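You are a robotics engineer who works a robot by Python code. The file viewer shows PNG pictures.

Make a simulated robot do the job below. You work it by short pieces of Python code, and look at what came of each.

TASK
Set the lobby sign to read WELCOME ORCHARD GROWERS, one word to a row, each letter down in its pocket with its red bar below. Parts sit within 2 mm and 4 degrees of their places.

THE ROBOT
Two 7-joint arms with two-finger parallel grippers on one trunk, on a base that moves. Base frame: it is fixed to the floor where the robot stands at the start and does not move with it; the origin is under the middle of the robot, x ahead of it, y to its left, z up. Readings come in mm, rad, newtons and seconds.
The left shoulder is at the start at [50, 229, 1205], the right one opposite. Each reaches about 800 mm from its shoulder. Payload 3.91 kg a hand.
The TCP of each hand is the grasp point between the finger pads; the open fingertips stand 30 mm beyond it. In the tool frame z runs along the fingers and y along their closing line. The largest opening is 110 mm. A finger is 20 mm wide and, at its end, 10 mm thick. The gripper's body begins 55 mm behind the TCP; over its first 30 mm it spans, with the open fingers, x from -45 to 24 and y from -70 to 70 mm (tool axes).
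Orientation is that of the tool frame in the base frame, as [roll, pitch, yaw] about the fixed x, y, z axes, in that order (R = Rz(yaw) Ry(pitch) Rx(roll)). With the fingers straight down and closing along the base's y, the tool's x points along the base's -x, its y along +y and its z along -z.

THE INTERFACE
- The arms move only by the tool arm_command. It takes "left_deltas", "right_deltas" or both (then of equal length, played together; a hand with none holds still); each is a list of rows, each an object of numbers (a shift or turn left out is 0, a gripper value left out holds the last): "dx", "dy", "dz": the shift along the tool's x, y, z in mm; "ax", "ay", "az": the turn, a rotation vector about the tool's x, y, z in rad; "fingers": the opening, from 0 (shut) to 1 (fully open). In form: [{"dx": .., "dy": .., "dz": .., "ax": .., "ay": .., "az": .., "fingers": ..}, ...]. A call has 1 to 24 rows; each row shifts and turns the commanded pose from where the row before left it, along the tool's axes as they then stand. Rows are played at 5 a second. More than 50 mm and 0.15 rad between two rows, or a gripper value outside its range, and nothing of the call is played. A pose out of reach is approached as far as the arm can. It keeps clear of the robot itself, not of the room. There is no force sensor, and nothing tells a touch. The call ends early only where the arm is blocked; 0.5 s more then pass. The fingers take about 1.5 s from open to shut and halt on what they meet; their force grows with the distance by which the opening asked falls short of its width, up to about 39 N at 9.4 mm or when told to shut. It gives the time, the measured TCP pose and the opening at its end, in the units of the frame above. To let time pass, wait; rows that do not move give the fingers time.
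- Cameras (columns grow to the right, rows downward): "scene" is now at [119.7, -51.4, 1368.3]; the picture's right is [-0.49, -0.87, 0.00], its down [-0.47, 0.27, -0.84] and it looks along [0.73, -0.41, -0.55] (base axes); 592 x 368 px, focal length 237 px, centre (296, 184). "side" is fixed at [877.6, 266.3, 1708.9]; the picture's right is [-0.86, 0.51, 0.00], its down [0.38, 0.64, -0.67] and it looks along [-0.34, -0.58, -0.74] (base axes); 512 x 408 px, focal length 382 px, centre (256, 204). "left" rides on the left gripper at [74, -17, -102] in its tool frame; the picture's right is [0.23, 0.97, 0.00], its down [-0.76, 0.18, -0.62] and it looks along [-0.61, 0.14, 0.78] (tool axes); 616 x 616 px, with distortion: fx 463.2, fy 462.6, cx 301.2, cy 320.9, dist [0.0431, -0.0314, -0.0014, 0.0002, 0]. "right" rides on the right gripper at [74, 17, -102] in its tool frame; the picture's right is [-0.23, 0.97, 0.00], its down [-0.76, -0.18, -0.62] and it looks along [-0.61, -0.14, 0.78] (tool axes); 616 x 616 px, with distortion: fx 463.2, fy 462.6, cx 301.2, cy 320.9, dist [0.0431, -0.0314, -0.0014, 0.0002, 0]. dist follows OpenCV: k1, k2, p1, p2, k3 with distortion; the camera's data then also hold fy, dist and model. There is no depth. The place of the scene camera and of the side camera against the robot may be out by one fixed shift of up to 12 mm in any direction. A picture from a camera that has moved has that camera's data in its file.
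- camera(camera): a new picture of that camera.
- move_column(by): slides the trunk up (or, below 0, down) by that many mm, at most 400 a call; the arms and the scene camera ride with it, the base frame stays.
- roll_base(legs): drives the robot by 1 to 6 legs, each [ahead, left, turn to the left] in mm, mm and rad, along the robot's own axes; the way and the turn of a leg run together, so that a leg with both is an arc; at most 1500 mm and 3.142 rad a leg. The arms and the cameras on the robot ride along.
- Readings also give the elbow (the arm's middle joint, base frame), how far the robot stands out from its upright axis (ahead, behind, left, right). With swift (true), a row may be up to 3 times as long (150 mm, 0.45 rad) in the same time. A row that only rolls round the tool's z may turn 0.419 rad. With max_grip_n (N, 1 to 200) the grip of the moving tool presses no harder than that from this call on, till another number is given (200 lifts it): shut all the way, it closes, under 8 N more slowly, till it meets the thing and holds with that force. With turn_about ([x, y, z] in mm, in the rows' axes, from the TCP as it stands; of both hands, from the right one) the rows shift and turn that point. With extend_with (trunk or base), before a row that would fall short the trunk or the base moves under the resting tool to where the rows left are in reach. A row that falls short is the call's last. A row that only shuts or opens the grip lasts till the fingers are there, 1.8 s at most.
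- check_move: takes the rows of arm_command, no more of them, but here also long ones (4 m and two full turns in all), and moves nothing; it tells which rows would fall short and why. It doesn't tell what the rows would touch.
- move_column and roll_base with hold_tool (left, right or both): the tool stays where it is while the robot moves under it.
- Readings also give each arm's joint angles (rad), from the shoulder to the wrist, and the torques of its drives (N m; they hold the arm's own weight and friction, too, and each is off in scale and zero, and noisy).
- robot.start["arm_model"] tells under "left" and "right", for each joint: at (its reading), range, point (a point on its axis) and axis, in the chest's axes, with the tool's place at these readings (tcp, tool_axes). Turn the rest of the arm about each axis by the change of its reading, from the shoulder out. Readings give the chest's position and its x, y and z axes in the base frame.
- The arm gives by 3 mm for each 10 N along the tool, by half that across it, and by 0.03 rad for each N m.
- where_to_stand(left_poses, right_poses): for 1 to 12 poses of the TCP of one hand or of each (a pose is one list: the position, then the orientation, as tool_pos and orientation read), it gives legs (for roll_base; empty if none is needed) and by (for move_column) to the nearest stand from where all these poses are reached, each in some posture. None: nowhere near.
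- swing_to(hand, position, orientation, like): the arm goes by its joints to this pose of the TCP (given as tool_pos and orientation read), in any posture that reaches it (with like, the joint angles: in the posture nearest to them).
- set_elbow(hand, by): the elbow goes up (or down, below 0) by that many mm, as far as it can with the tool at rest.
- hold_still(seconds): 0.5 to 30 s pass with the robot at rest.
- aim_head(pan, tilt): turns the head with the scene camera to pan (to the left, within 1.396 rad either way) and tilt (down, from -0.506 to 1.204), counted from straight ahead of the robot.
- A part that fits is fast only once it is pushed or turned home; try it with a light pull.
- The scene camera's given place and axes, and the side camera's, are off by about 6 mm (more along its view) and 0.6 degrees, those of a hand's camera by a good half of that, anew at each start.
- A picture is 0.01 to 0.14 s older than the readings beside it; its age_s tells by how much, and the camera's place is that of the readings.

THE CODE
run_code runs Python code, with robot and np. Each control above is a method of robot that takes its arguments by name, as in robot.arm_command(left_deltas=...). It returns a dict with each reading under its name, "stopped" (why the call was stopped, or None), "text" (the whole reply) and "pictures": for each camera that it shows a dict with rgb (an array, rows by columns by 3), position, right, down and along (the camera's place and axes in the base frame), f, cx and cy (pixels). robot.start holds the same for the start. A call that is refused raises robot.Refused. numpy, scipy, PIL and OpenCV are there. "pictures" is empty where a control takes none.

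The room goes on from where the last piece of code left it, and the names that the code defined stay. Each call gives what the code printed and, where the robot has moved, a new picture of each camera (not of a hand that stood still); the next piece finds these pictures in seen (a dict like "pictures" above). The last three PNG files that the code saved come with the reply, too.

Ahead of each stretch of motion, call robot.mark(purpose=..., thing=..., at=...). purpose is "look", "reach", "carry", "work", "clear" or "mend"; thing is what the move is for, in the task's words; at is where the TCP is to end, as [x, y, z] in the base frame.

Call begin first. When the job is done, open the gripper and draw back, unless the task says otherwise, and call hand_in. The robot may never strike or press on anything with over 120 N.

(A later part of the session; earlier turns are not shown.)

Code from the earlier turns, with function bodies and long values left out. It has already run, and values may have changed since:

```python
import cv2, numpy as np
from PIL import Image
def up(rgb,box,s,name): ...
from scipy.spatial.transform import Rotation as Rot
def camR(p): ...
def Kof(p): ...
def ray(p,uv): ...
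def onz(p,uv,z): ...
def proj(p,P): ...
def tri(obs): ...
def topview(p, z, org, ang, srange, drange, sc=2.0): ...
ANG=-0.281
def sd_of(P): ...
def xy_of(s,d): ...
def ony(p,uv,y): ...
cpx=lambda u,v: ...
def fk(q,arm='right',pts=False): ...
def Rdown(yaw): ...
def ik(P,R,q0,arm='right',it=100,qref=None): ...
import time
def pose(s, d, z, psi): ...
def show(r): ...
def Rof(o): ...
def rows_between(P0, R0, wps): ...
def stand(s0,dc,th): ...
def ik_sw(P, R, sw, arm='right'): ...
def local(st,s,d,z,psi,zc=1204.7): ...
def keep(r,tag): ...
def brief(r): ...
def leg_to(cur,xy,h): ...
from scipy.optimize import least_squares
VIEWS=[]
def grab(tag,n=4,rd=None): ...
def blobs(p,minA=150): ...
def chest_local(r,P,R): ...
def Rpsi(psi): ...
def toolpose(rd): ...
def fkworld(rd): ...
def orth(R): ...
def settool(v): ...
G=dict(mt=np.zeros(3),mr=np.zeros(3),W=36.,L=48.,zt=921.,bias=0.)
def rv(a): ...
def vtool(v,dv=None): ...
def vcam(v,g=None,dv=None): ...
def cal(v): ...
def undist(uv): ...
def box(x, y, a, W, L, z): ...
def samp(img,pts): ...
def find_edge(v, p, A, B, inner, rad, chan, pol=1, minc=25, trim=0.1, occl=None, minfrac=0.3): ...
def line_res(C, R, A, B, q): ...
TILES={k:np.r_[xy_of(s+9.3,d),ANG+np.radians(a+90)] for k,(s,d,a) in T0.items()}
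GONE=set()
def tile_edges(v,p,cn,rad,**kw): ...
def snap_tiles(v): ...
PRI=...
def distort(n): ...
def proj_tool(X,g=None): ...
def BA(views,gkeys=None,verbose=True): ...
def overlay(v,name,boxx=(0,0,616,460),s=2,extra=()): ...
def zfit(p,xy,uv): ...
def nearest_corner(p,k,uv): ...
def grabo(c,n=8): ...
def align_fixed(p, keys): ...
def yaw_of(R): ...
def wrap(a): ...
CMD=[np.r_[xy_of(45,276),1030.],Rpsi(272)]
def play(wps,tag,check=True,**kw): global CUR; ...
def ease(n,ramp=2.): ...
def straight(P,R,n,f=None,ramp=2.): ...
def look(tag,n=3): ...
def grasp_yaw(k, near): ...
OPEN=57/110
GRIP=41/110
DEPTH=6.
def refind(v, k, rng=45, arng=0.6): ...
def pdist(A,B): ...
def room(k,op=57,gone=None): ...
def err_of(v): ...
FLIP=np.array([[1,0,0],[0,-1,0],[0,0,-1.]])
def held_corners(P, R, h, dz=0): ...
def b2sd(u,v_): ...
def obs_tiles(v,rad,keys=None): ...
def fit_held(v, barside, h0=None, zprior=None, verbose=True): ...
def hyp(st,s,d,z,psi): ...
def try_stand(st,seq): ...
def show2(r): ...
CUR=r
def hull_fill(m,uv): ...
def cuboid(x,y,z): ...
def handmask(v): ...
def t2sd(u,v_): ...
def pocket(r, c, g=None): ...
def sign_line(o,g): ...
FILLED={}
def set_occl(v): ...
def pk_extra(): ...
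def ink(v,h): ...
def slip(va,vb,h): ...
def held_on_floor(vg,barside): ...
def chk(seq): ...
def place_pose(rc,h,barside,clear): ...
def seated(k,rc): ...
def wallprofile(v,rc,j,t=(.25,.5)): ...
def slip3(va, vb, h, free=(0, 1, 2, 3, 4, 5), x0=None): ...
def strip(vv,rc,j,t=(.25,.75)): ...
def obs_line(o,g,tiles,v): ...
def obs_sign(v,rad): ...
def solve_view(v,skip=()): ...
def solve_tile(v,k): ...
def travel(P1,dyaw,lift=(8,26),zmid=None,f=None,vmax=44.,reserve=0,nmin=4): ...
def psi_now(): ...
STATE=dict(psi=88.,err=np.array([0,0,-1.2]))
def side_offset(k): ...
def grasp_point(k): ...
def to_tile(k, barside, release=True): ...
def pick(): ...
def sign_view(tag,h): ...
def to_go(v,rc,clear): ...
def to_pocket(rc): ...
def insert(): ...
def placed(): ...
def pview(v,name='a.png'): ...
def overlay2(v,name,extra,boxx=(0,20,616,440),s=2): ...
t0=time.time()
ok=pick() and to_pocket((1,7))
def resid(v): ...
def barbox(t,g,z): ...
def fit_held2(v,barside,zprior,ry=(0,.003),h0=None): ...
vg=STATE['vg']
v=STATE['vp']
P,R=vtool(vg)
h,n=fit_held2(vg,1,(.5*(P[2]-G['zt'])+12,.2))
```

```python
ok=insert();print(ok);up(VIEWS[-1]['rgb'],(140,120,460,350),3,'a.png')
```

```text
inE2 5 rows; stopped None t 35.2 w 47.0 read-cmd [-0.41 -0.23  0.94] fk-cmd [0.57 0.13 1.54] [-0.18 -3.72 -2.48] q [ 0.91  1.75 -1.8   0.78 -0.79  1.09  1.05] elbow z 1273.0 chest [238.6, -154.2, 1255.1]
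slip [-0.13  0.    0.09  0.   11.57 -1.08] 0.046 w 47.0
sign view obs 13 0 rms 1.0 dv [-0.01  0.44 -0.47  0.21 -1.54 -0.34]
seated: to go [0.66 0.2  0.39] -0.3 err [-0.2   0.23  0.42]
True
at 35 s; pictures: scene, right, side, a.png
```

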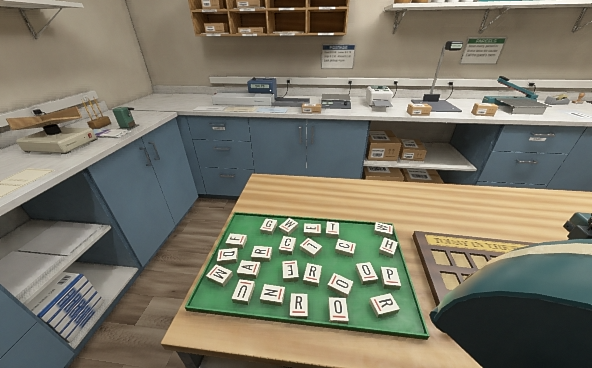

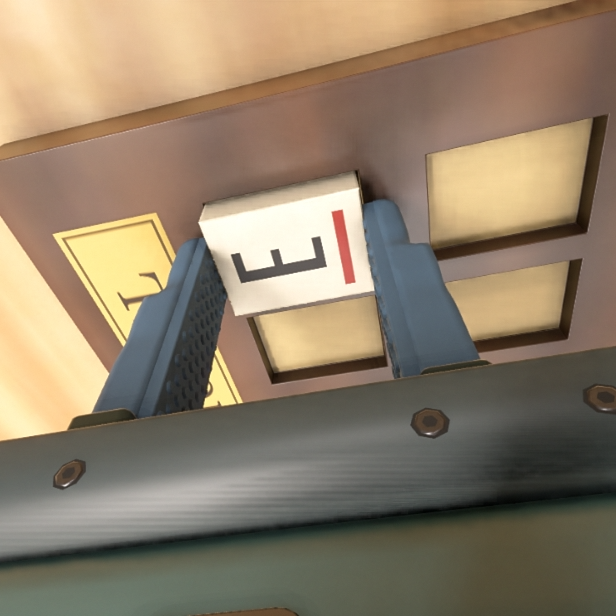

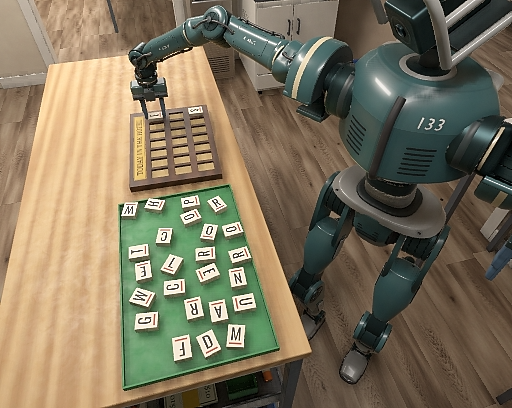

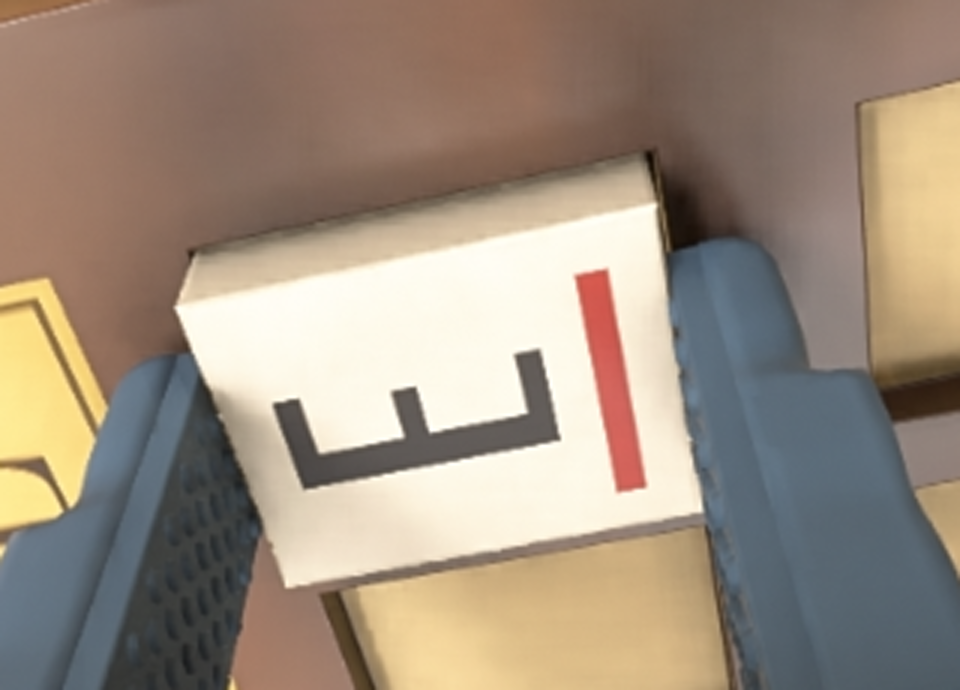

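```python
def cycle(k,rc,bs=-1):
    t0=time.time();robot.mark(purpose='clear',thing='letter '+STATE['k'][0],at=(CMD[0]+[0,0,20]).tolist());placed()
    if not to_tile(k,bs): print('STOP at tile');overlay(VIEWS[-1],'a.png');return False
    if not pick(): print('STOP at grip');return False
    ok=to_pocket(rc);pview(VIEWS[-1]);print('ok',ok,round(time.time()-t0));return ok
cycle('E3',(3,5));BA(VIEWS)
```

```text
toE3 23 rows; stopped None t 40.5 w 57.2 read-cmd [-0.03  0.78 -0.  ] fk-cmd [0.35 0.9  0.62] [-0.96  0.66 -3.17] q [ 0.94  0.82 -1.08  1.83 -1.97  1.67  2.88] elbow z 1131.6 chest [238.5, -153.6, 1256.8]
tile E3 edges [0, 1, 2, 3, 4, 5, 6, 7, 11] dev [ 0.   -0.04 -0.02] rms 1.4 dv [ 0.17 -1.22  0.02  0.79  1.45 -0.83]
correction [ -0.63   0.61 -17.35] 0.28 room [(10.3, 'N'), (16.3, 'C1')]
gripE3 5 rows; stopped None t 42.0 w 47.1 read-cmd [0.7  0.36 0.05] fk-cmd [1.52 0.41 0.4 ] [-1.96  0.72  0.97] q [ 0.92  0.81 -1.1   1.81 -2.    1.64  2.85] elbow z 1127.9 chest [238.6, -153.7, 1256.8]
held [ 0.3  -0.   23.66] z prior 23.8 rot mrad [ 0.07 -2.74  1.52] {'near': 1.0, 'far': 0.1, '-y': -0.7, '+y': -0.1, 'bar0': -0.0, 'bar1': -1.0, 'bar2': 0.2, 'bar3': 0.7}
carryE3 24 rows; stopped None t 47.2 w 47.1 read-cmd [ 1.02 -0.74 -0.19] fk-cmd [ 1.78  0.48 -0.39] [ 1.39 -2.14 -4.34] q [ 1.07  2.28 -1.83  1.75 -1.31  0.9  -1.57] elbow z 1339.7 chest [238.6, -153.7, 1256.5]
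slip [0.   0.   0.02 0.   7.41 0.1 ] 0.013 w 47.1
sign view obs 20 0 rms 1.74 dv [-0.89 -1.55 -0.47 -2.54  1.03 -1.19]
to go [ 0.47 -1.84 -0.11] 4.526669930582816 err [ 1.24 -0.81 -0.97]
ok True 34
rms 0.87 1000 0
mt=[-1.35  2.48 -0.23]±[0.18 0.14 0.6 ]; mr=[-0.49 -1.43 -7.66]±[0.34 0.41 0.93]; W=35.985±[0.02]; L=47.928±[0.03]; zt=922.037±[0.6]; bias=0.129±[0.01]; fy=0.831±[0.17]; fx=-0.213±[0.12]; fz=0.043±[0.49]; bl=26.119±[0.05]; bt=3.396±[0.05]; by=16.813±[0.01]; TH=16.0±[0.04]; bbias=-0.276±[0.06]; sx=589.86±[0.2]; sy=-711.623±[0.22]; sa=-0.322±[0.]; zs=923.172±[0.61]; px=46.722±[0.05]; py=68.802±[0.08]; pw=37.123±[0.06]; pl=49.321±[0.07]; pd=6.107±[0.04]; sb1=0.042±[0.05]; sb2=-0.39±[0.06]; pm=0.998±[0.03]; bz=0.533±[0.02]; bx=-0.045±[0.02]
relS 17 [ 0.49 -0.37  0.49 -1.12 -0.38 -0.28]
hovE2 30 [ 0.13 -0.23  0.26 -1.81 -1.07  0.53]
gripE2 15 [-0.26 -0.01  0.24 -1.11 -0.47  0.4 ]
hovPE2 13 [-0.52  0.03 -0.05  0.25 -1.41  0.95]
inE2 13 [ 0.13  0.33 -0.3  -0.06 -1.36 -0.19]
hovE3 36 [ 0.05 -0.85  0.04  0.12  0.57 -0.69]
gripE3 25 [-0.07 -0.42 -0.16  0.54  0.77  0.3 ]
hovPE3 20 [-0.38 -0.66 -0.38 -1.86  0.81 -0.75]
at 47 s; pictures: scene, right, side, a.png
```

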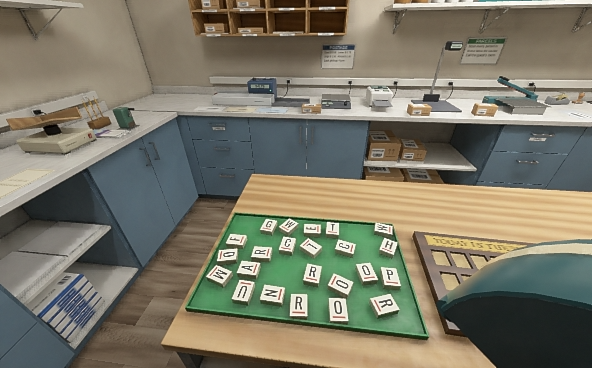

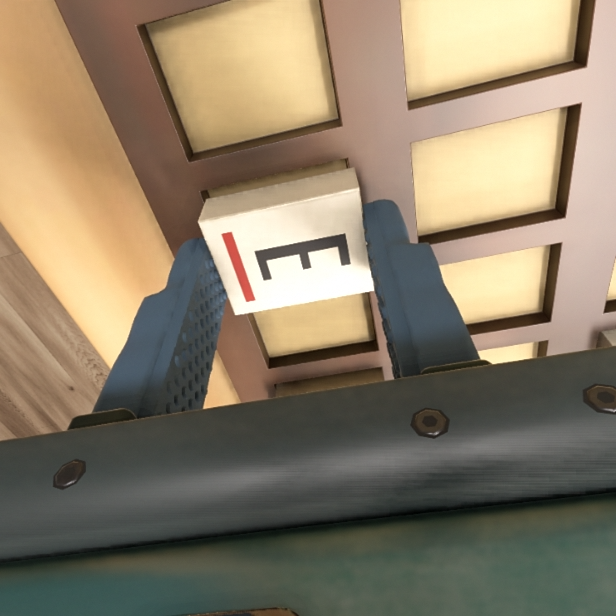

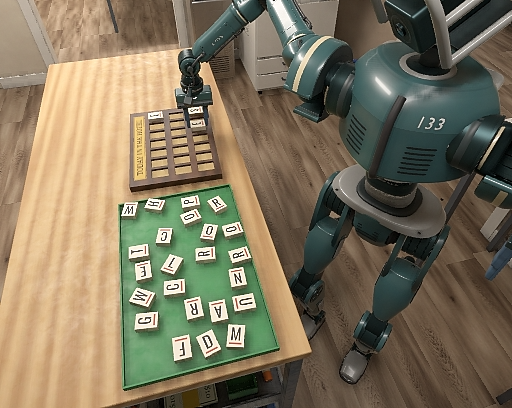

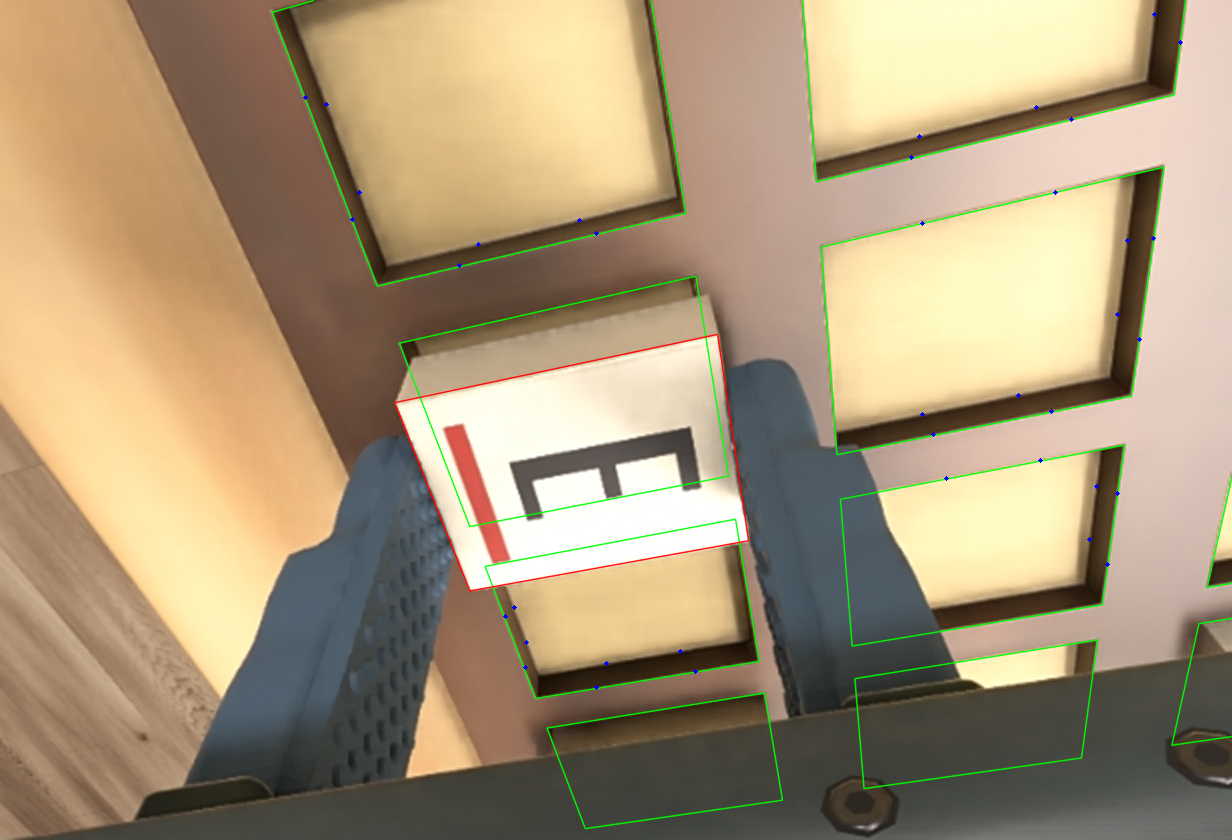

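```python
ok=insert();print(ok);up(VIEWS[-1]['rgb'],(140,120,460,350),3,'a.png')
```

```text
inE3 5 rows; stopped None t 48.5 w 47.1 read-cmd [ 0.81  0.33 -0.11] fk-cmd [-0.05 -0.07  0.34] [ 1.41 -2.14 -2.87] q [ 1.08  2.26 -1.87  1.75 -1.31  0.87 -1.57] elbow z 1337.6 chest [238.5, -153.5, 1256.5]
slip [-0.    0.01  0.01  0.    3.73 -0.27] 0.007 w 47.1
sign view obs 19 0 rms 1.6 dv [ 0.02 -0.43 -0.15 -1.35  1.2   1.2 ]
seated: to go [0.26 0.59 0.56] -3.6 err [ 0.6  -0.87 -0.11]
True
at 48 s; pictures: scene, right, side, a.png
```

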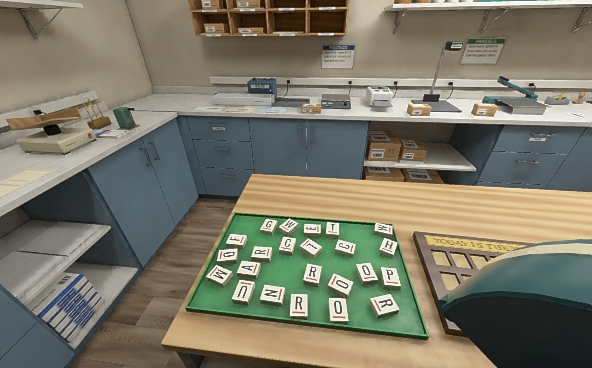

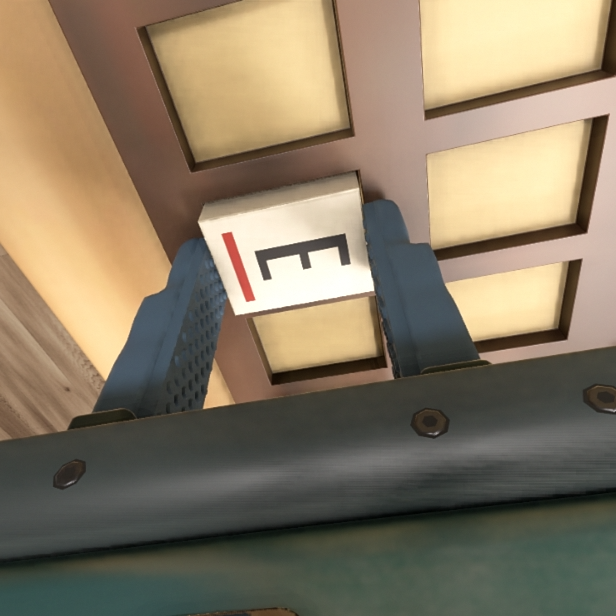

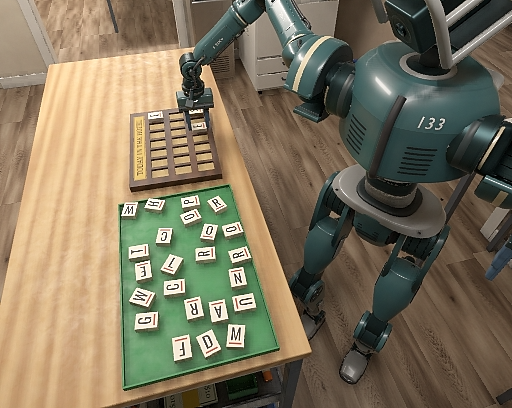

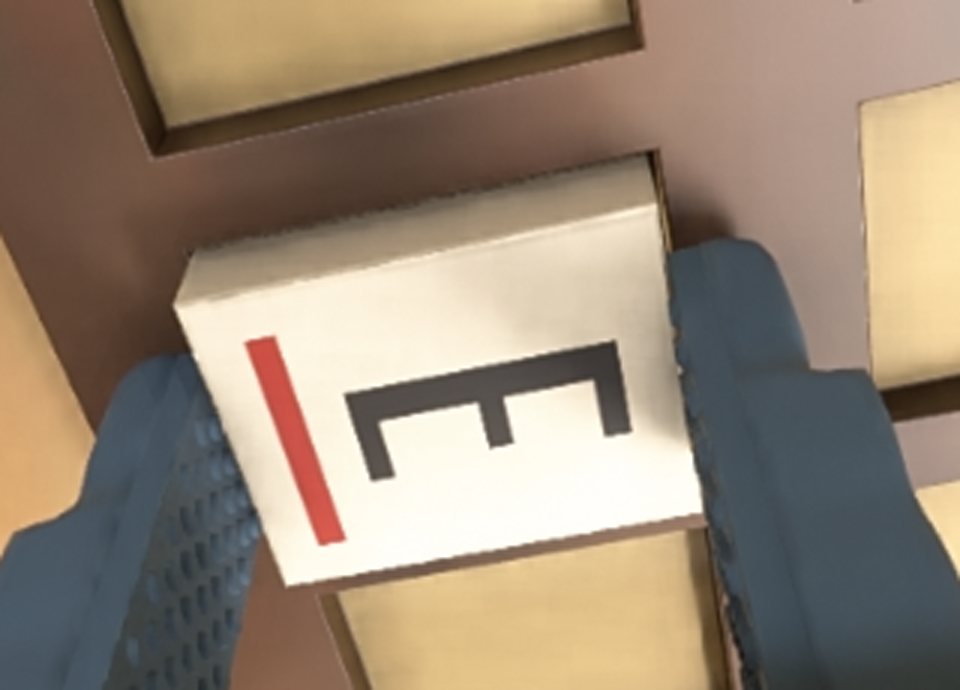

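```python
BA(VIEWS,verbose=False)
SH=np.array([365,-351.])
for vv in VIEWS[5:]:
    e,ey=err_of(vv);P,R=vtool(vv);r=(P[:2]-SH)/np.linalg.norm(P[:2]-SH);tn=np.array([-r[1],r[0]])
    print(f"{vv['tag']:9s}",'err',e,'rad/tan',np.array([e[:2]@r,e[:2]@tn]),'rot',Rot.from_matrix(R@vv['cmd'][1].T).as_rotvec()*1e3,'read-cmd',vv['P0']-vv['cmd'][0],'cmd',vv['cmd'][0])
print(robot.camera(camera='right')['text'])
```

```text
hoverPS   err [-0.11 -0.06 -1.1 ] rad/tan [ 0.03 -0.12] rot [ 0.86 -2.48 -0.91] read-cmd [-0.16 -0.03 -1.32] cmd [ 480.9  -821.73  967.1 ]
inS       err [ 0.07 -0.23 -1.06] rad/tan [0.24 0.01] rot [ 0.33 -2.95 -2.25] read-cmd [-0.23 -0.57 -1.14] cmd [ 480.86 -821.16  959.49]
relS      err [ 0.04 -0.58 -0.78] rad/tan [ 0.57 -0.1 ] rot [-0.12 -1.92  0.24] read-cmd [-0.44 -0.25 -1.29] cmd [ 480.63 -821.02  955.33]
hovE2     err [-0.48 -0.97  0.26] rad/tan [-0.33 -1.04] rot [-1.2   1.23  0.22] read-cmd [-0.62 -0.76 -0.01] cmd [ 839.7  -423.45  964.64]
gripE2    err [-0.01 -1.78  0.96] rad/tan [ 0.25 -1.76] rot [-2.33 -6.84 -1.12] read-cmd [ 0.24 -1.78  0.72] cmd [ 839.22 -421.6   945.58]
hovPE2    err [-0.47 -0.46 -0.06] rad/tan [ 0.21 -0.62] rot [ 0.16 -0.29 -2.77] read-cmd [ 0.05 -0.48 -0.04] cmd [ 610.01 -866.51  969.28]
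inE2      err [-0.07  0.11  0.63] rad/tan [-0.13 -0.02] rot [-0.54 -7.09 -2.44] read-cmd [-0.19 -0.21  0.9 ] cmd [ 611.11 -866.27  957.26]
hovE3     err [ 0.5  -0.66  0.04] rad/tan [ 0.24 -0.79] rot [-1.02  1.19 -5.3 ] read-cmd [ 0.44  0.24 -0.  ] cmd [ 728.63 -215.08  963.9 ]
gripE3    err [ 1.15 -0.5  -0.36] rad/tan [ 0.91 -0.87] rot [-0.6   1.64 -0.74] read-cmd [ 1.22 -0.03 -0.2 ] cmd [ 728.   -214.46  946.55]
hovPE3    err [ 1.27 -0.68 -0.94] rad/tan [1.09 0.95] rot [ 0.23 -1.19 -5.38] read-cmd [ 1.62 -0.15 -0.58] cmd [ 510.08 -734.66  968.69]
inE3      err [ 0.62 -0.74 -0.09] rad/tan [0.91 0.32] rot [ 0.05 -0.43 -1.81] read-cmd [ 0.58 -0.44  0.04] cmd [ 508.49 -733.63  957.51]
taken
at 48 s; pictures: none, as the robot has not moved
```

```python
PMEAN=np.array([.2,-.4,-.6]);HIST=[]
def to_pocket(rc):
    k,bs,h=STATE['k'],STATE['barside'],STATE['h'];Pp,Rp=place_pose(rc,h,bs,4.5);Pp=Pp-PMEAN
    psi=270 if bs<0 else 90;psi+=np.degrees(wrap(yaw_of(Rp)-ANG-np.radians(psi)));dy=np.radians(psi-psi_now())
    w=travel(Pp+[0,0,17],dy,lift=(7,24),zmid=1000,reserve=3);Re=w[-1][1];w+=[(Pp+[0,0,dz],Re,None) for dz in (8,2,0)]
    robot.mark(purpose='carry',thing='letter '+k[0],at=place_pose(rc,h,bs,-6)[0].tolist())
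    play(w,'carry'+k);STATE.update(psi=psi,rc=rc)
    v,rm=sign_view('hovP'+k,h);STATE['vp']=v
    if rm>2.5 or v['sliprm']>.08: return False
    BA(VIEWS,verbose=False);e,ey=err_of(v);print('to go',*to_go(v,rc,4.5),'err',e)
    return True
GAIN=.65
def insert():
    k,bs,rc,v=STATE['k'],STATE['barside'],STATE['rc'],STATE['vp'];e0,ey=err_of(v);e=e0.copy();e[:2]=PMEAN[:2]+GAIN*(e0-PMEAN)[:2]
    Pp,Rp=place_pose(rc,v['held'],bs,-6.0);Pc=Pp-e;Rc_=Rdown(yaw_of(Rp)-ey*GAIN);d=Pc-CMD[0]
    w=[(CMD[0]+d*[1,1,b],Rc_,None) for b in (.12,.3,.55,.85,1)]
    play(w,'in'+k);v,rm=sign_view('in'+k,None);STATE['vi']=v
    tg,ty=to_go(v,rc,-5.6);print('seated: to go',tg,round(ty,1),'err',err_of(v)[0],'corr',d);HIST.append((k,e0,err_of(v)[0],d))
    return abs(tg[2])<1. and np.abs(tg[:2]).max()<1.1 and abs(v['held'][4])<.03
STATE['err']=np.zeros(3)
ok=cycle('D',(2,7))
if ok: ok=insert();print('in',ok)
```

```text
toD 24 rows; stopped None t 53.8 w 57.0 read-cmd [ 2.25 -2.24  0.93] fk-cmd [ 1.4  -2.12  0.41] [-0.59  0.02 -1.23] q [ 1.2   0.29 -1.24  1.13 -1.98  1.61  1.16] elbow z 1151.7 chest [238.3, -155.9, 1254.2]
tile D edges [0, 1, 2, 3, 4, 5, 6, 7, 11] dev [-0.03  0.1  -0.09] rms 0.9 dv [-0.03  0.37  0.    1.3  -0.33 -1.32]
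correction [ -1.64   1.42 -18.6 ] 0.05 room [(14.4, 'A'), (19.8, 'M')]
gripD 5 rows; stopped None t 55.4 w 46.9 read-cmd [0.8  0.04 0.14] fk-cmd [ 1.41 -1.95 -0.06] [ 4.55 -1.18 -1.03] q [ 1.18  0.28 -1.25  1.11 -2.    1.57  1.15] elbow z 1143.0 chest [238.2, -155.8, 1254.2]
held [-0.32  0.   23.31] z prior 23.58 rot mrad [-0.04 -2.68 -1.24] {'near': 0.9, 'far': 0.1, '-y': -2.2, '+y': 0.3, 'bar0': -0.0, 'bar1': -1.0, 'bar2': 0.7, 'bar3': 0.8}
Traceback (most recent call last):
  File "code44", line 22, in <module>
    ok=cycle('D',(2,7))
  File "code41", line 6, in cycle
    ok=to_pocket(rc);pview(VIEWS[-1]);print('ok',ok,round(time.time()-t0));return ok
  File "code44", line 8, in to_pocket
    play(w,'carry'+k);STATE.update(psi=psi,rc=rc)
    ~~~~^^^^^^^^^^^^^
  File "code20", line 8, in play
    assert len(rows)<=24,len(rows)
           ^^^^^^^^^^^^^
AssertionError: 25
at 55 s; pictures: scene, right, side
```

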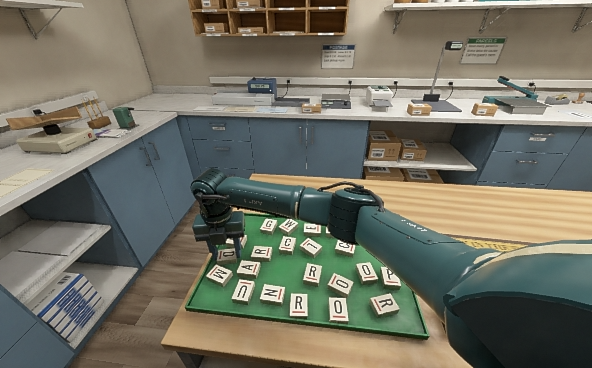

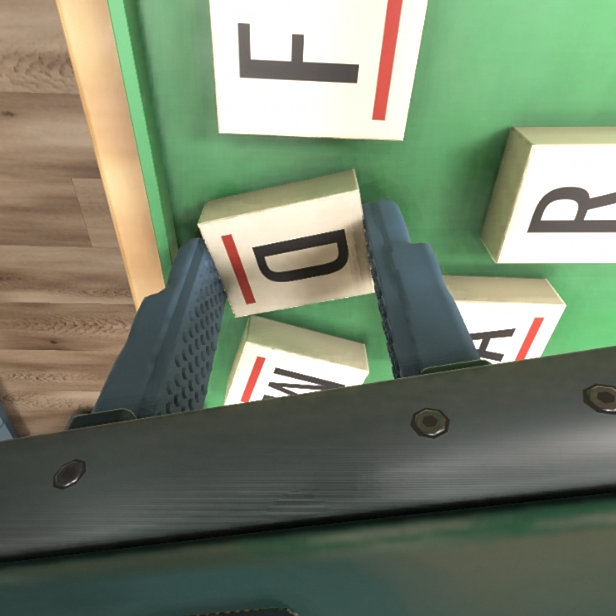

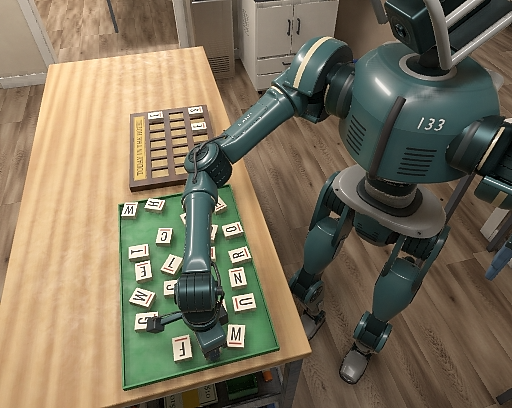

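```python
def to_pocket(rc):
    k,bs,h=STATE['k'],STATE['barside'],STATE['h'];Pp,Rp=place_pose(rc,h,bs,4.5);Pp=Pp-PMEAN
    psi=270 if bs<0 else 90;psi+=np.degrees(wrap(yaw_of(Rp)-ANG-np.radians(psi)));dy=np.radians(psi-psi_now())
    for end in ((8,2,0),(5,0)):
        w=travel(Pp+[0,0,17],dy,lift=(7,24),zmid=1000,reserve=len(end));Re=w[-1][1];w+=[(Pp+[0,0,dz],Re,None) for dz in end]
        if len(w)<=24: break
    robot.mark(purpose='carry',thing='letter '+k[0],at=place_pose(rc,h,bs,-6)[0].tolist())
    play(w,'carry'+k);STATE.update(psi=psi,rc=rc)
    v,rm=sign_view('hovP'+k,h);STATE['vp']=v
    if rm>2.5 or v['sliprm']>.08: return False
    BA(VIEWS,verbose=False);e,ey=err_of(v);print('to go',*to_go(v,rc,4.5),'err',e)
    return True
ok=to_pocket((2,7));pview(VIEWS[-1])
if ok: ok=insert();print('in',ok)
```

```text
carryD 24 rows; stopped None t 60.7 w 46.9 read-cmd [-0.04 -0.72 -2.14] fk-cmd [-1.02 -0.1  -2.02] [ 0.75 -4.04 -1.47] q [ 1.19  2.04 -1.89  1.16 -1.09  1.06 -1.94] elbow z 1294.0 chest [237.7, -154.0, 1253.0]
slip [ 0.04  0.01  0.02  0.   -2.7  -1.6 ] 0.016 w 46.9
sign view obs 10 16 rms 3.13 dv [-0.93  0.06 -0.93 -3.54 -2.89 -3.55]
at 61 s; pictures: scene, right, side, a.png
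```

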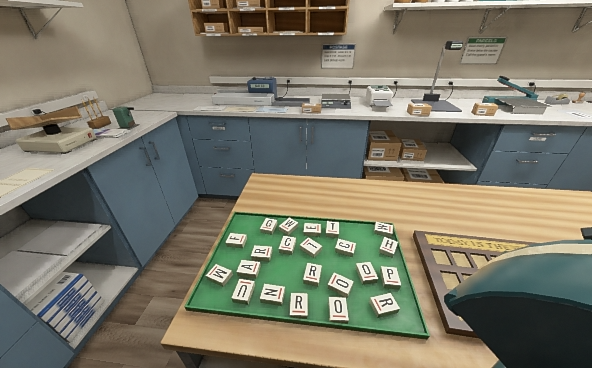

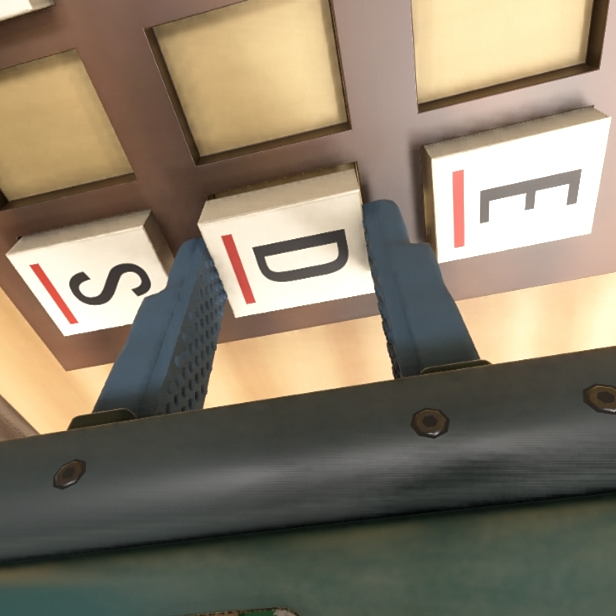

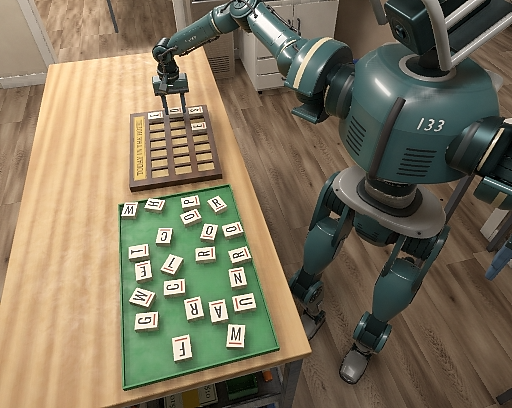

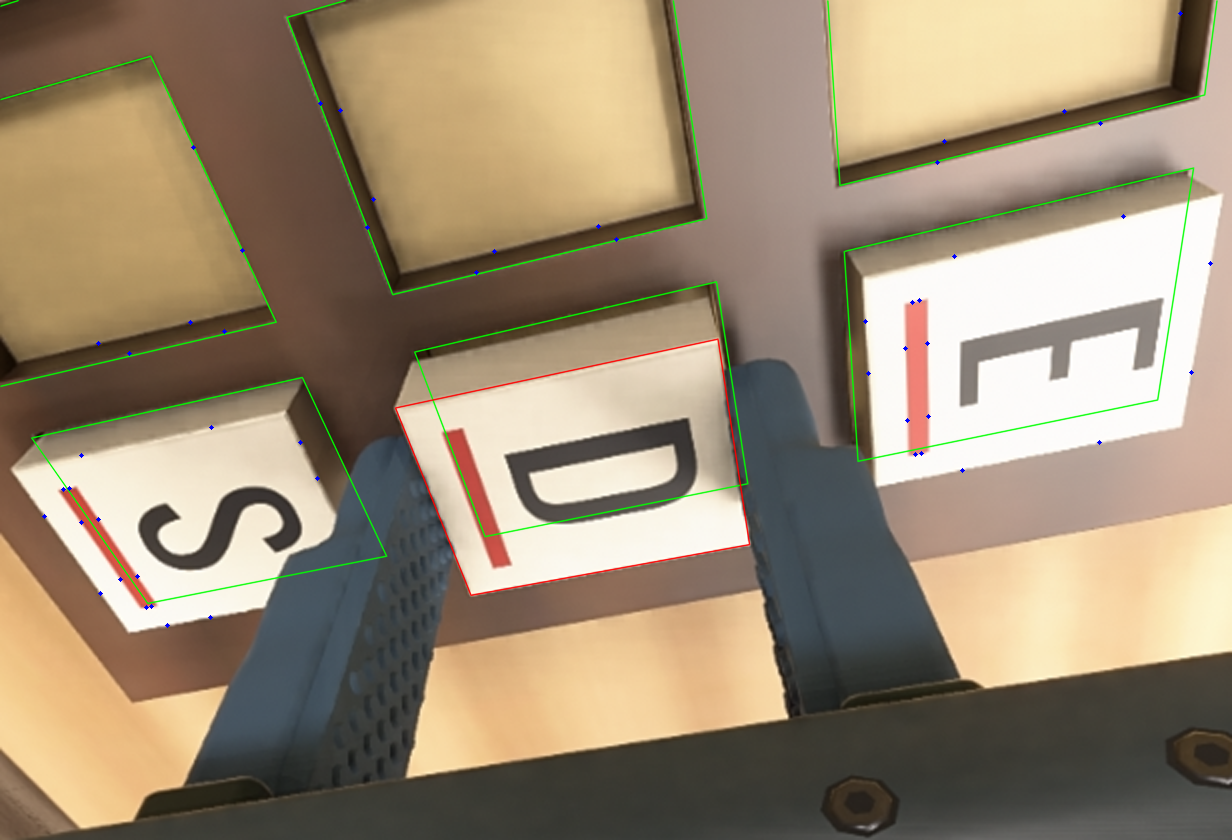

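```python
PRI.update(H=(10.2,.4));G['H']=10.2
def obs_line(o,g,tiles,v):
    if o[0]=='tile':
        t=tiles[o[1]];j=o[2]%4;z=g['zt'] if not o[1].startswith('p') else g['zs']+g['H']
        if o[2]<4: cn=box(*t,g['W'],g['L'],z);b=g['bias']
        elif o[2]<8: cn=barbox(t,g,z);b=g['bbias']
        else: cn=box(*t,g['W'],g['L'],z-g['TH']);b=0.
        return cn[j],cn[(j+1)%4],b
    j=o[2]%4;kind=o[2]//4;m=2*g['pm']*(kind==2)
    cn=box(*pocket(*o[1],g),g['pw']-m,g['pl']-m,g['zs']-(g['pd'] if kind==2 else 0))
    return cn[j],cn[(j+1)%4],(g['sb1'],g['sb2'],g['sb1'])[kind]
def sign_view(tag,h):
    v=look(tag,4);d,rm=slip3(STATE['vg'],v,STATE['h'],(0,1,2,4,5));print('slip',d*[1,1,1,1e3,1e3,1e3],round(rm,3),'w',CUR['right_width'])
    v['held']=STATE['h']+d*(np.abs(d[:3]).max()>.25 or abs(d[4])>.02);v['slip']=d;v['sliprm']=rm;pk=[k for k in TILES if k.startswith('p')]
    cnt={k:max([0]+[len({o[2] for o in vv['obs'] if o[1]==k and o[2]<4}) for vv in VIEWS[:-1]]) for k in pk};new=[k for k in pk if cnt[k]<3]
    for rad in (7,4,2.5):
        obs_sign(v,rad)
        if pk: obs_tiles(v,rad+(rad<3),pk)
        rm=solve_view(v,new)
    print('sign view obs',sum(o[0]=='sign' for o in v['obs']),sum(o[0]=='tile' for o in v['obs']),'rms',round(rm,2),'dv',v['dv']*[1,1,1,1e3,1e3,1e3])
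    return v,rm
v=STATE['vp'];BA(VIEWS,verbose=False);obs_sign(v,2.5);obs_tiles(v,2.5,['pS','pE2']);BA(VIEWS)
print(solve_view(v),to_go(v,(2,7),4.5),err_of(v),{k:seated(k,rc) for rc,k in FILLED.items()})
for x in resid(v): print('  ',*x)
```

```text
rms 0.94 1218 3
mt=[-1.08  2.43 -0.45]±[0.13 0.12 0.57]; mr=[-0.41 -2.16 -8.25]±[0.29 0.35 0.79]; W=35.961±[0.02]; L=47.9±[0.03]; zt=922.478±[0.57]; bias=0.135±[0.01]; fy=0.934±[0.15]; fx=-0.189±[0.12]; fz=0.044±[0.49]; bl=26.096±[0.04]; bt=3.381±[0.04]; by=16.794±[0.01]; TH=16.05±[0.03]; bbias=-0.268±[0.05]; sx=590.141±[0.16]; sy=-711.068±[0.17]; sa=-0.321±[0.]; zs=922.863±[0.58]; px=46.92±[0.04]; py=69.096±[0.05]; pw=37.279±[0.04]; pl=49.518±[0.05]; pd=6.2±[0.04]; sb1=0.033±[0.04]; sb2=-0.361±[0.06]; pm=0.942±[0.03]; bz=0.537±[0.02]; bx=-0.047±[0.01]; H=10.626±[0.06]
inE2 13 [ 0.4   0.13 -0.3  -0.46 -1.16 -0.64]
hovE3 36 [ 0.14 -0.75  0.13 -0.15  0.5  -0.66]
gripE3 25 [ 0.03 -0.31 -0.06  0.25  0.71  0.3 ]
hovPE3 20 [-0.3  -0.16 -0.35 -1.25  0.52 -0.96]
inE3 19 [ 0.08  0.08 -0.18 -0.91  0.82  1.03]
hovD 29 [-0.32  0.35  0.06 -0.48  0.04 -0.2 ]
gripD 20 [ 0.07 -0.13 -0.59 -0.7   0.16  0.41]
hovPD 27 [ 0.08  0.01 -0.15 -1.53  1.23 -0.22]
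1.1235327291396517 (array([ 0.04,  0.61, -1.23]), np.float64(3.8919947478444072)) (array([-0.25, -0.34, -2.06]), np.float64(-0.003280205027379246)) {'pS': array([ 0.34,  0.26, -0.2 ]), 'pE2': array([-0.52,  0.38,  0.3 ]), 'pE3': array([ 0.31,  0.17, -0.03])}
   sign (1, 6) 5 -0.31 [0.13 0.21]
   sign (1, 6) 9 -0.29 [-0.04 -0.15]
   sign (1, 6) 6 -0.52 [0.15 0.15]
   sign (1, 6) 10 -0.49 [-0.55 -0.6 ]
   sign (2, 6) 4 -0.3 [-0.17 -0.22]
   sign (2, 6) 8 -0.28 [0.53 0.49]
   sign (2, 6) 5 -0.31 [-0.38 -0.24]
   sign (2, 6) 9 -0.29 [0.2  0.13]
   sign (3, 6) 5 -0.31 [-0.17 -0.21]
   sign (3, 6) 9 -0.29 [0.15 0.15]
   sign (3, 6) 2 0.44 [-0.09 -0.13]
   tile pS 0 -0.83 [0.02 0.03]
   tile pS 1 -0.68 [-0.01 -0.05]
   tile pS 2 0.47 [-0.15  0.06]
   tile pS 3 0.42 [ 0.14 -0.27]
   tile pS 4 -0.79 [-0.05 -0.04]
   tile pS 5 -0.65 [-0.    0.14]
   tile pS 6 0.77 [0.08 0.11]
   tile pS 7 0.45 [-0.15 -0.07]
   tile pE2 0 0.19 [ 0.06 -0.25]
   tile pE2 1 -0.68 [-0.14 -0.02]
   tile pE2 2 -0.55 [-0.12  0.07]
   tile pE2 3 0.41 [ 0.05 -0.1 ]
   tile pE2 4 0.24 [-0.07  0.02]
   tile pE2 5 -0.64 [0.05 0.03]
   tile pE2 6 -0.26 [-0.09 -0.05]
   tile pE2 7 0.45 [-0.05 -0.08]
at 61 s; pictures: none, as the robot has not moved
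```

```python
def insert():
    k,bs,rc,v=STATE['k'],STATE['barside'],STATE['rc'],STATE['vp'];e0,ey=err_of(v);e=e0.copy();e[:2]=PMEAN[:2]+GAIN*(e0-PMEAN)[:2];dep=G['TH']-G['H']
    Pp,Rp=place_pose(rc,v['held'],bs,-dep-.5);Pc=Pp-e;Rc_=Rdown(yaw_of(Rp)-ey*GAIN);d=Pc-CMD[0]
    w=[(CMD[0]+d*[1,1,b],Rc_,None) for b in (.1,.28,.55,.85,1)]
    play(w,'in'+k);v,rm=sign_view('in'+k,None);STATE['vi']=v
    tg,ty=to_go(v,rc,-dep);print('seated: to go',tg,round(ty,1),'err',err_of(v)[0],'corr',d);HIST.append((k,e0,err_of(v)[0],d))
    return abs(tg[2])<1. and np.abs(tg[:2]).max()<1.1 and abs(v['held'][4])<.03
def refit_held():
    vg=STATE['vg'];solve_view(vg);P,R=vtool(vg);h,n=fit_held2(vg,STATE['barside'],(.5*(P[2]-G['zt'])+.5*(30-DEPTH),.25));vg['held']=h;STATE['h']=h;STATE['vp']['held']=h
refit_held();print(to_go(v,(2,7),4.5))
ok=insert();print('in',ok)
```

```text
held [-0.06 -0.   22.88] z prior 23.38 rot mrad [ 0.01 -2.76 -2.09] {'near': 0.9, 'far': 0.1, '-y': -2.3, '+y': 0.2, 'bar0': 0.0, 'bar1': -1.0, 'bar2': 0.8, 'bar3': 0.9}
(array([-0.22,  0.61, -0.81]), np.float64(3.042946456829565))
inD 5 rows; stopped None t 61.8 w 46.9 read-cmd [0.91 0.46 0.77] fk-cmd [-0.68 -0.23 -0.48] [ 3.98 -0.71 -4.36] q [ 1.2   2.02 -1.92  1.14 -1.08  1.05 -1.95] elbow z 1290.1 chest [237.5, -154.1, 1253.0]
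slip [ 0.03  0.01  0.02  0.   -2.82 -1.66] 0.016 w 46.9
sign view obs 10 16 rms 1.1 dv [-0.34  0.18 -0.15 -0.52  0.36  0.12]
seated: to go [-0.12 -0.53  0.84] 1.9 err [ 0.45 -0.42 -0.72] corr [ 0.35 -0.38 -9.61]
in True
at 62 s; pictures: scene, right, side
```

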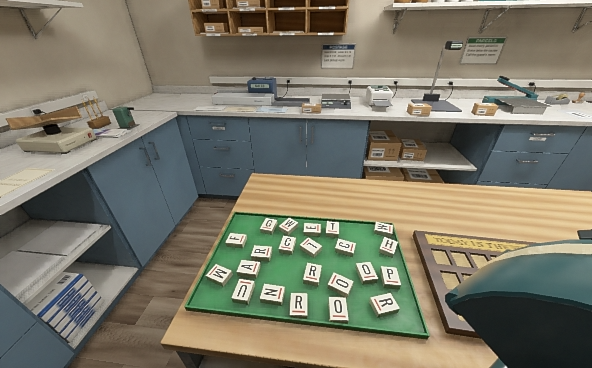

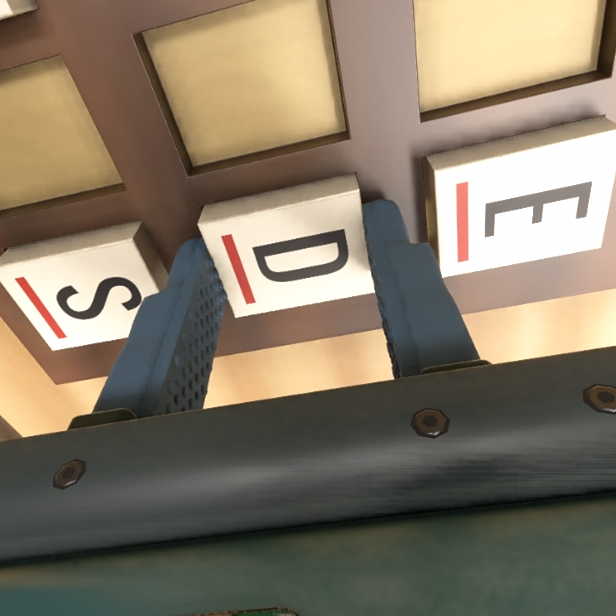

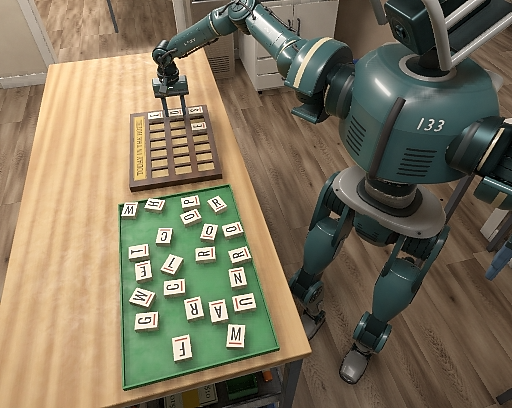

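```python
GAIN=.45;PMEAN=np.array([.25,-.35,-.6])
def insert():
    k,bs,rc,v=STATE['k'],STATE['barside'],STATE['rc'],STATE['vp'];e0,ey=err_of(v);e=PMEAN+GAIN*(e0-PMEAN);dep=G['TH']-G['H']
    Pp,Rp=place_pose(rc,v['held'],bs,-dep-.6);Pc=Pp-e;Rc_=Rdown(yaw_of(Rp)-ey*GAIN);d=Pc-CMD[0]
    w=[(CMD[0]+d*[1,1,b],Rc_,None) for b in (.1,.28,.55,.85,1)]
    play(w,'in'+k);v,rm=sign_view('in'+k,None);STATE['vi']=v
    tg,ty=to_go(v,rc,-dep);print('seated: to go',tg,round(ty,1),'err',err_of(v)[0],'corr',d);HIST.append((k,e0,err_of(v)[0],d))
    return abs(tg[2])<1.2 and np.abs(tg[:2]).max()<1.1 and abs(v['held'][4])<.03
def to_tile(k,barside,release=True):
    rot=np.degrees(wrap(TILES[k][2]-ANG));psi=(270 if barside<0 else 90)+rot;dy=np.radians(psi-psi_now())
    Pg=grasp_point(k);w=[(CMD[0],CMD[1],OPEN)] if release else []
    tr=travel(Pg+[0,0,24],dy,lift=(6,20),zmid=992,f=OPEN,reserve=len(w)+1);w+=tr+[(Pg+[0,0,18],tr[-1][1],OPEN)]
    if len(w)>24: w.pop(-2)
    try: rows=rows_between(CMD[0],CMD[1],w);assert len(w)<=24 and max(np.linalg.norm([r['dx'],r['dy'],r['dz']]) for r in rows)<50
    except AssertionError: raise RuntimeError('path too long %d'%len(w))
    robot.mark(purpose='reach',thing='letter '+k[0],at=Pg.tolist())
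    play(w,'to'+k);STATE.update(psi=psi,k=k,barside=barside)
    v=look('hov'+k);obs_tiles(v,6);solve_view(v,(k,));obs_tiles(v,4);solve_view(v,(k,))
    t,rm=solve_tile(v,k);ne=[o[2] for o in v['obs'] if o[1]==k]
    dev=None if t is None else np.r_[t[:2]-TILES[k][:2],np.degrees(t[2]-TILES[k][2])]
    print('tile',k,'edges',ne,'dev',dev,'rms',round(rm,1),'dv',v['dv']*[1,1,1,1e3,1e3,1e3]);STATE['vh']=v
    return t is not None and np.abs(dev).max()<2.5 and sum(j<4 for j in ne)>=3 and rm<4
def placed():
    k,rc=STATE['k'],STATE['rc']
    if rc in FILLED: return
    TILES['p'+k]=pocket(*rc).copy();FILLED[rc]='p'+k
    for vv in VIEWS: vv['gone'].add('p'+k)
def full(k,rc):
    ok=cycle(k,rc)
    if ok: ok=insert();print('in',ok)
    return ok
full('M',(1,6))
```

```text
toM 24 rows; stopped None t 67.3 w 57.2 read-cmd [-0.24 -1.64 -0.08] fk-cmd [ 0.42 -2.55  0.21] [ 3.   -1.97 -0.75] q [ 1.11  0.3  -1.19  1.36 -2.05  1.68  1.87] elbow z 1127.2 chest [237.9, -154.7, 1255.9]
tile M edges [0, 1, 2, 3, 4, 5, 6, 7, 11] dev [ 0.16  0.18 -0.09] rms 1.1 dv [ 0.32 -0.11 -0.22  0.61  0.27 -1.06]
correction [ -0.43   1.99 -17.45] 0.02 room [(9.8, 'A'), (65.5, 'A')]
gripM 5 rows; stopped None t 68.8 w 47.1 read-cmd [ 1.29 -1.43  0.37] fk-cmd [ 1.59 -1.98  0.76] [ 3.   -1.97 -1.17] q [ 1.09  0.29 -1.21  1.33 -2.07  1.65  1.86] elbow z 1120.1 chest [237.9, -154.7, 1255.9]
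held [-0.71  0.02 24.1 ] z prior 24.17 rot mrad [ 0.   -1.61 -2.25] {'near': 0.9, 'far': -0.2, '-y': -1.3, '+y': -0.1, 'bar0': -0.0, 'bar1': -1.3, 'bar2': 0.4, 'bar3': 1.0}
carryM 24 rows; stopped None t 73.9 w 47.1 read-cmd [ 0.06 -1.   -1.84] fk-cmd [-0.73 -0.7  -1.22] [-2.1  -3.08 -7.08] q [ 0.99  1.85 -1.7   1.07 -1.05  1.07 -1.83] elbow z 1290.8 chest [238.0, -154.8, 1255.7]
slip [ 0.04  0.01  0.01  0.    2.22 -1.21] 0.015 w 47.1
sign view obs 14 8 rms 1.66 dv [ 0.98  0.   -0.14  1.06  3.74 -0.64]
to go [ 0.59  0.04 -1.19] 7.215663251765925 err [-0.1  -0.91 -1.74]
ok True 47
inM 5 rows; stopped None t 75.1 w 47.1 read-cmd [-0.58 -0.34  0.32] fk-cmd [-1.05 -1.16  0.78] [-2.08  0.07 -1.2 ] q [ 0.99  1.84 -1.73  1.05 -1.03  1.05 -1.84] elbow z 1285.3 chest [237.8, -154.5, 1255.8]
slip [ 0.03  0.01  0.02  0.    2.41 -1.28] 0.015 w 47.1
sign view obs 13 6 rms 1.44 dv [ 0.82  0.46 -0.82  1.73  3.57  0.07]
seated: to go [-0.07  0.12  0.12] -1.1 err [ 0.   -0.49 -0.4 ] corr [ 0.04  0.24 -9.96]
in True
at 75 s; pictures: scene, right, side, a.png
```

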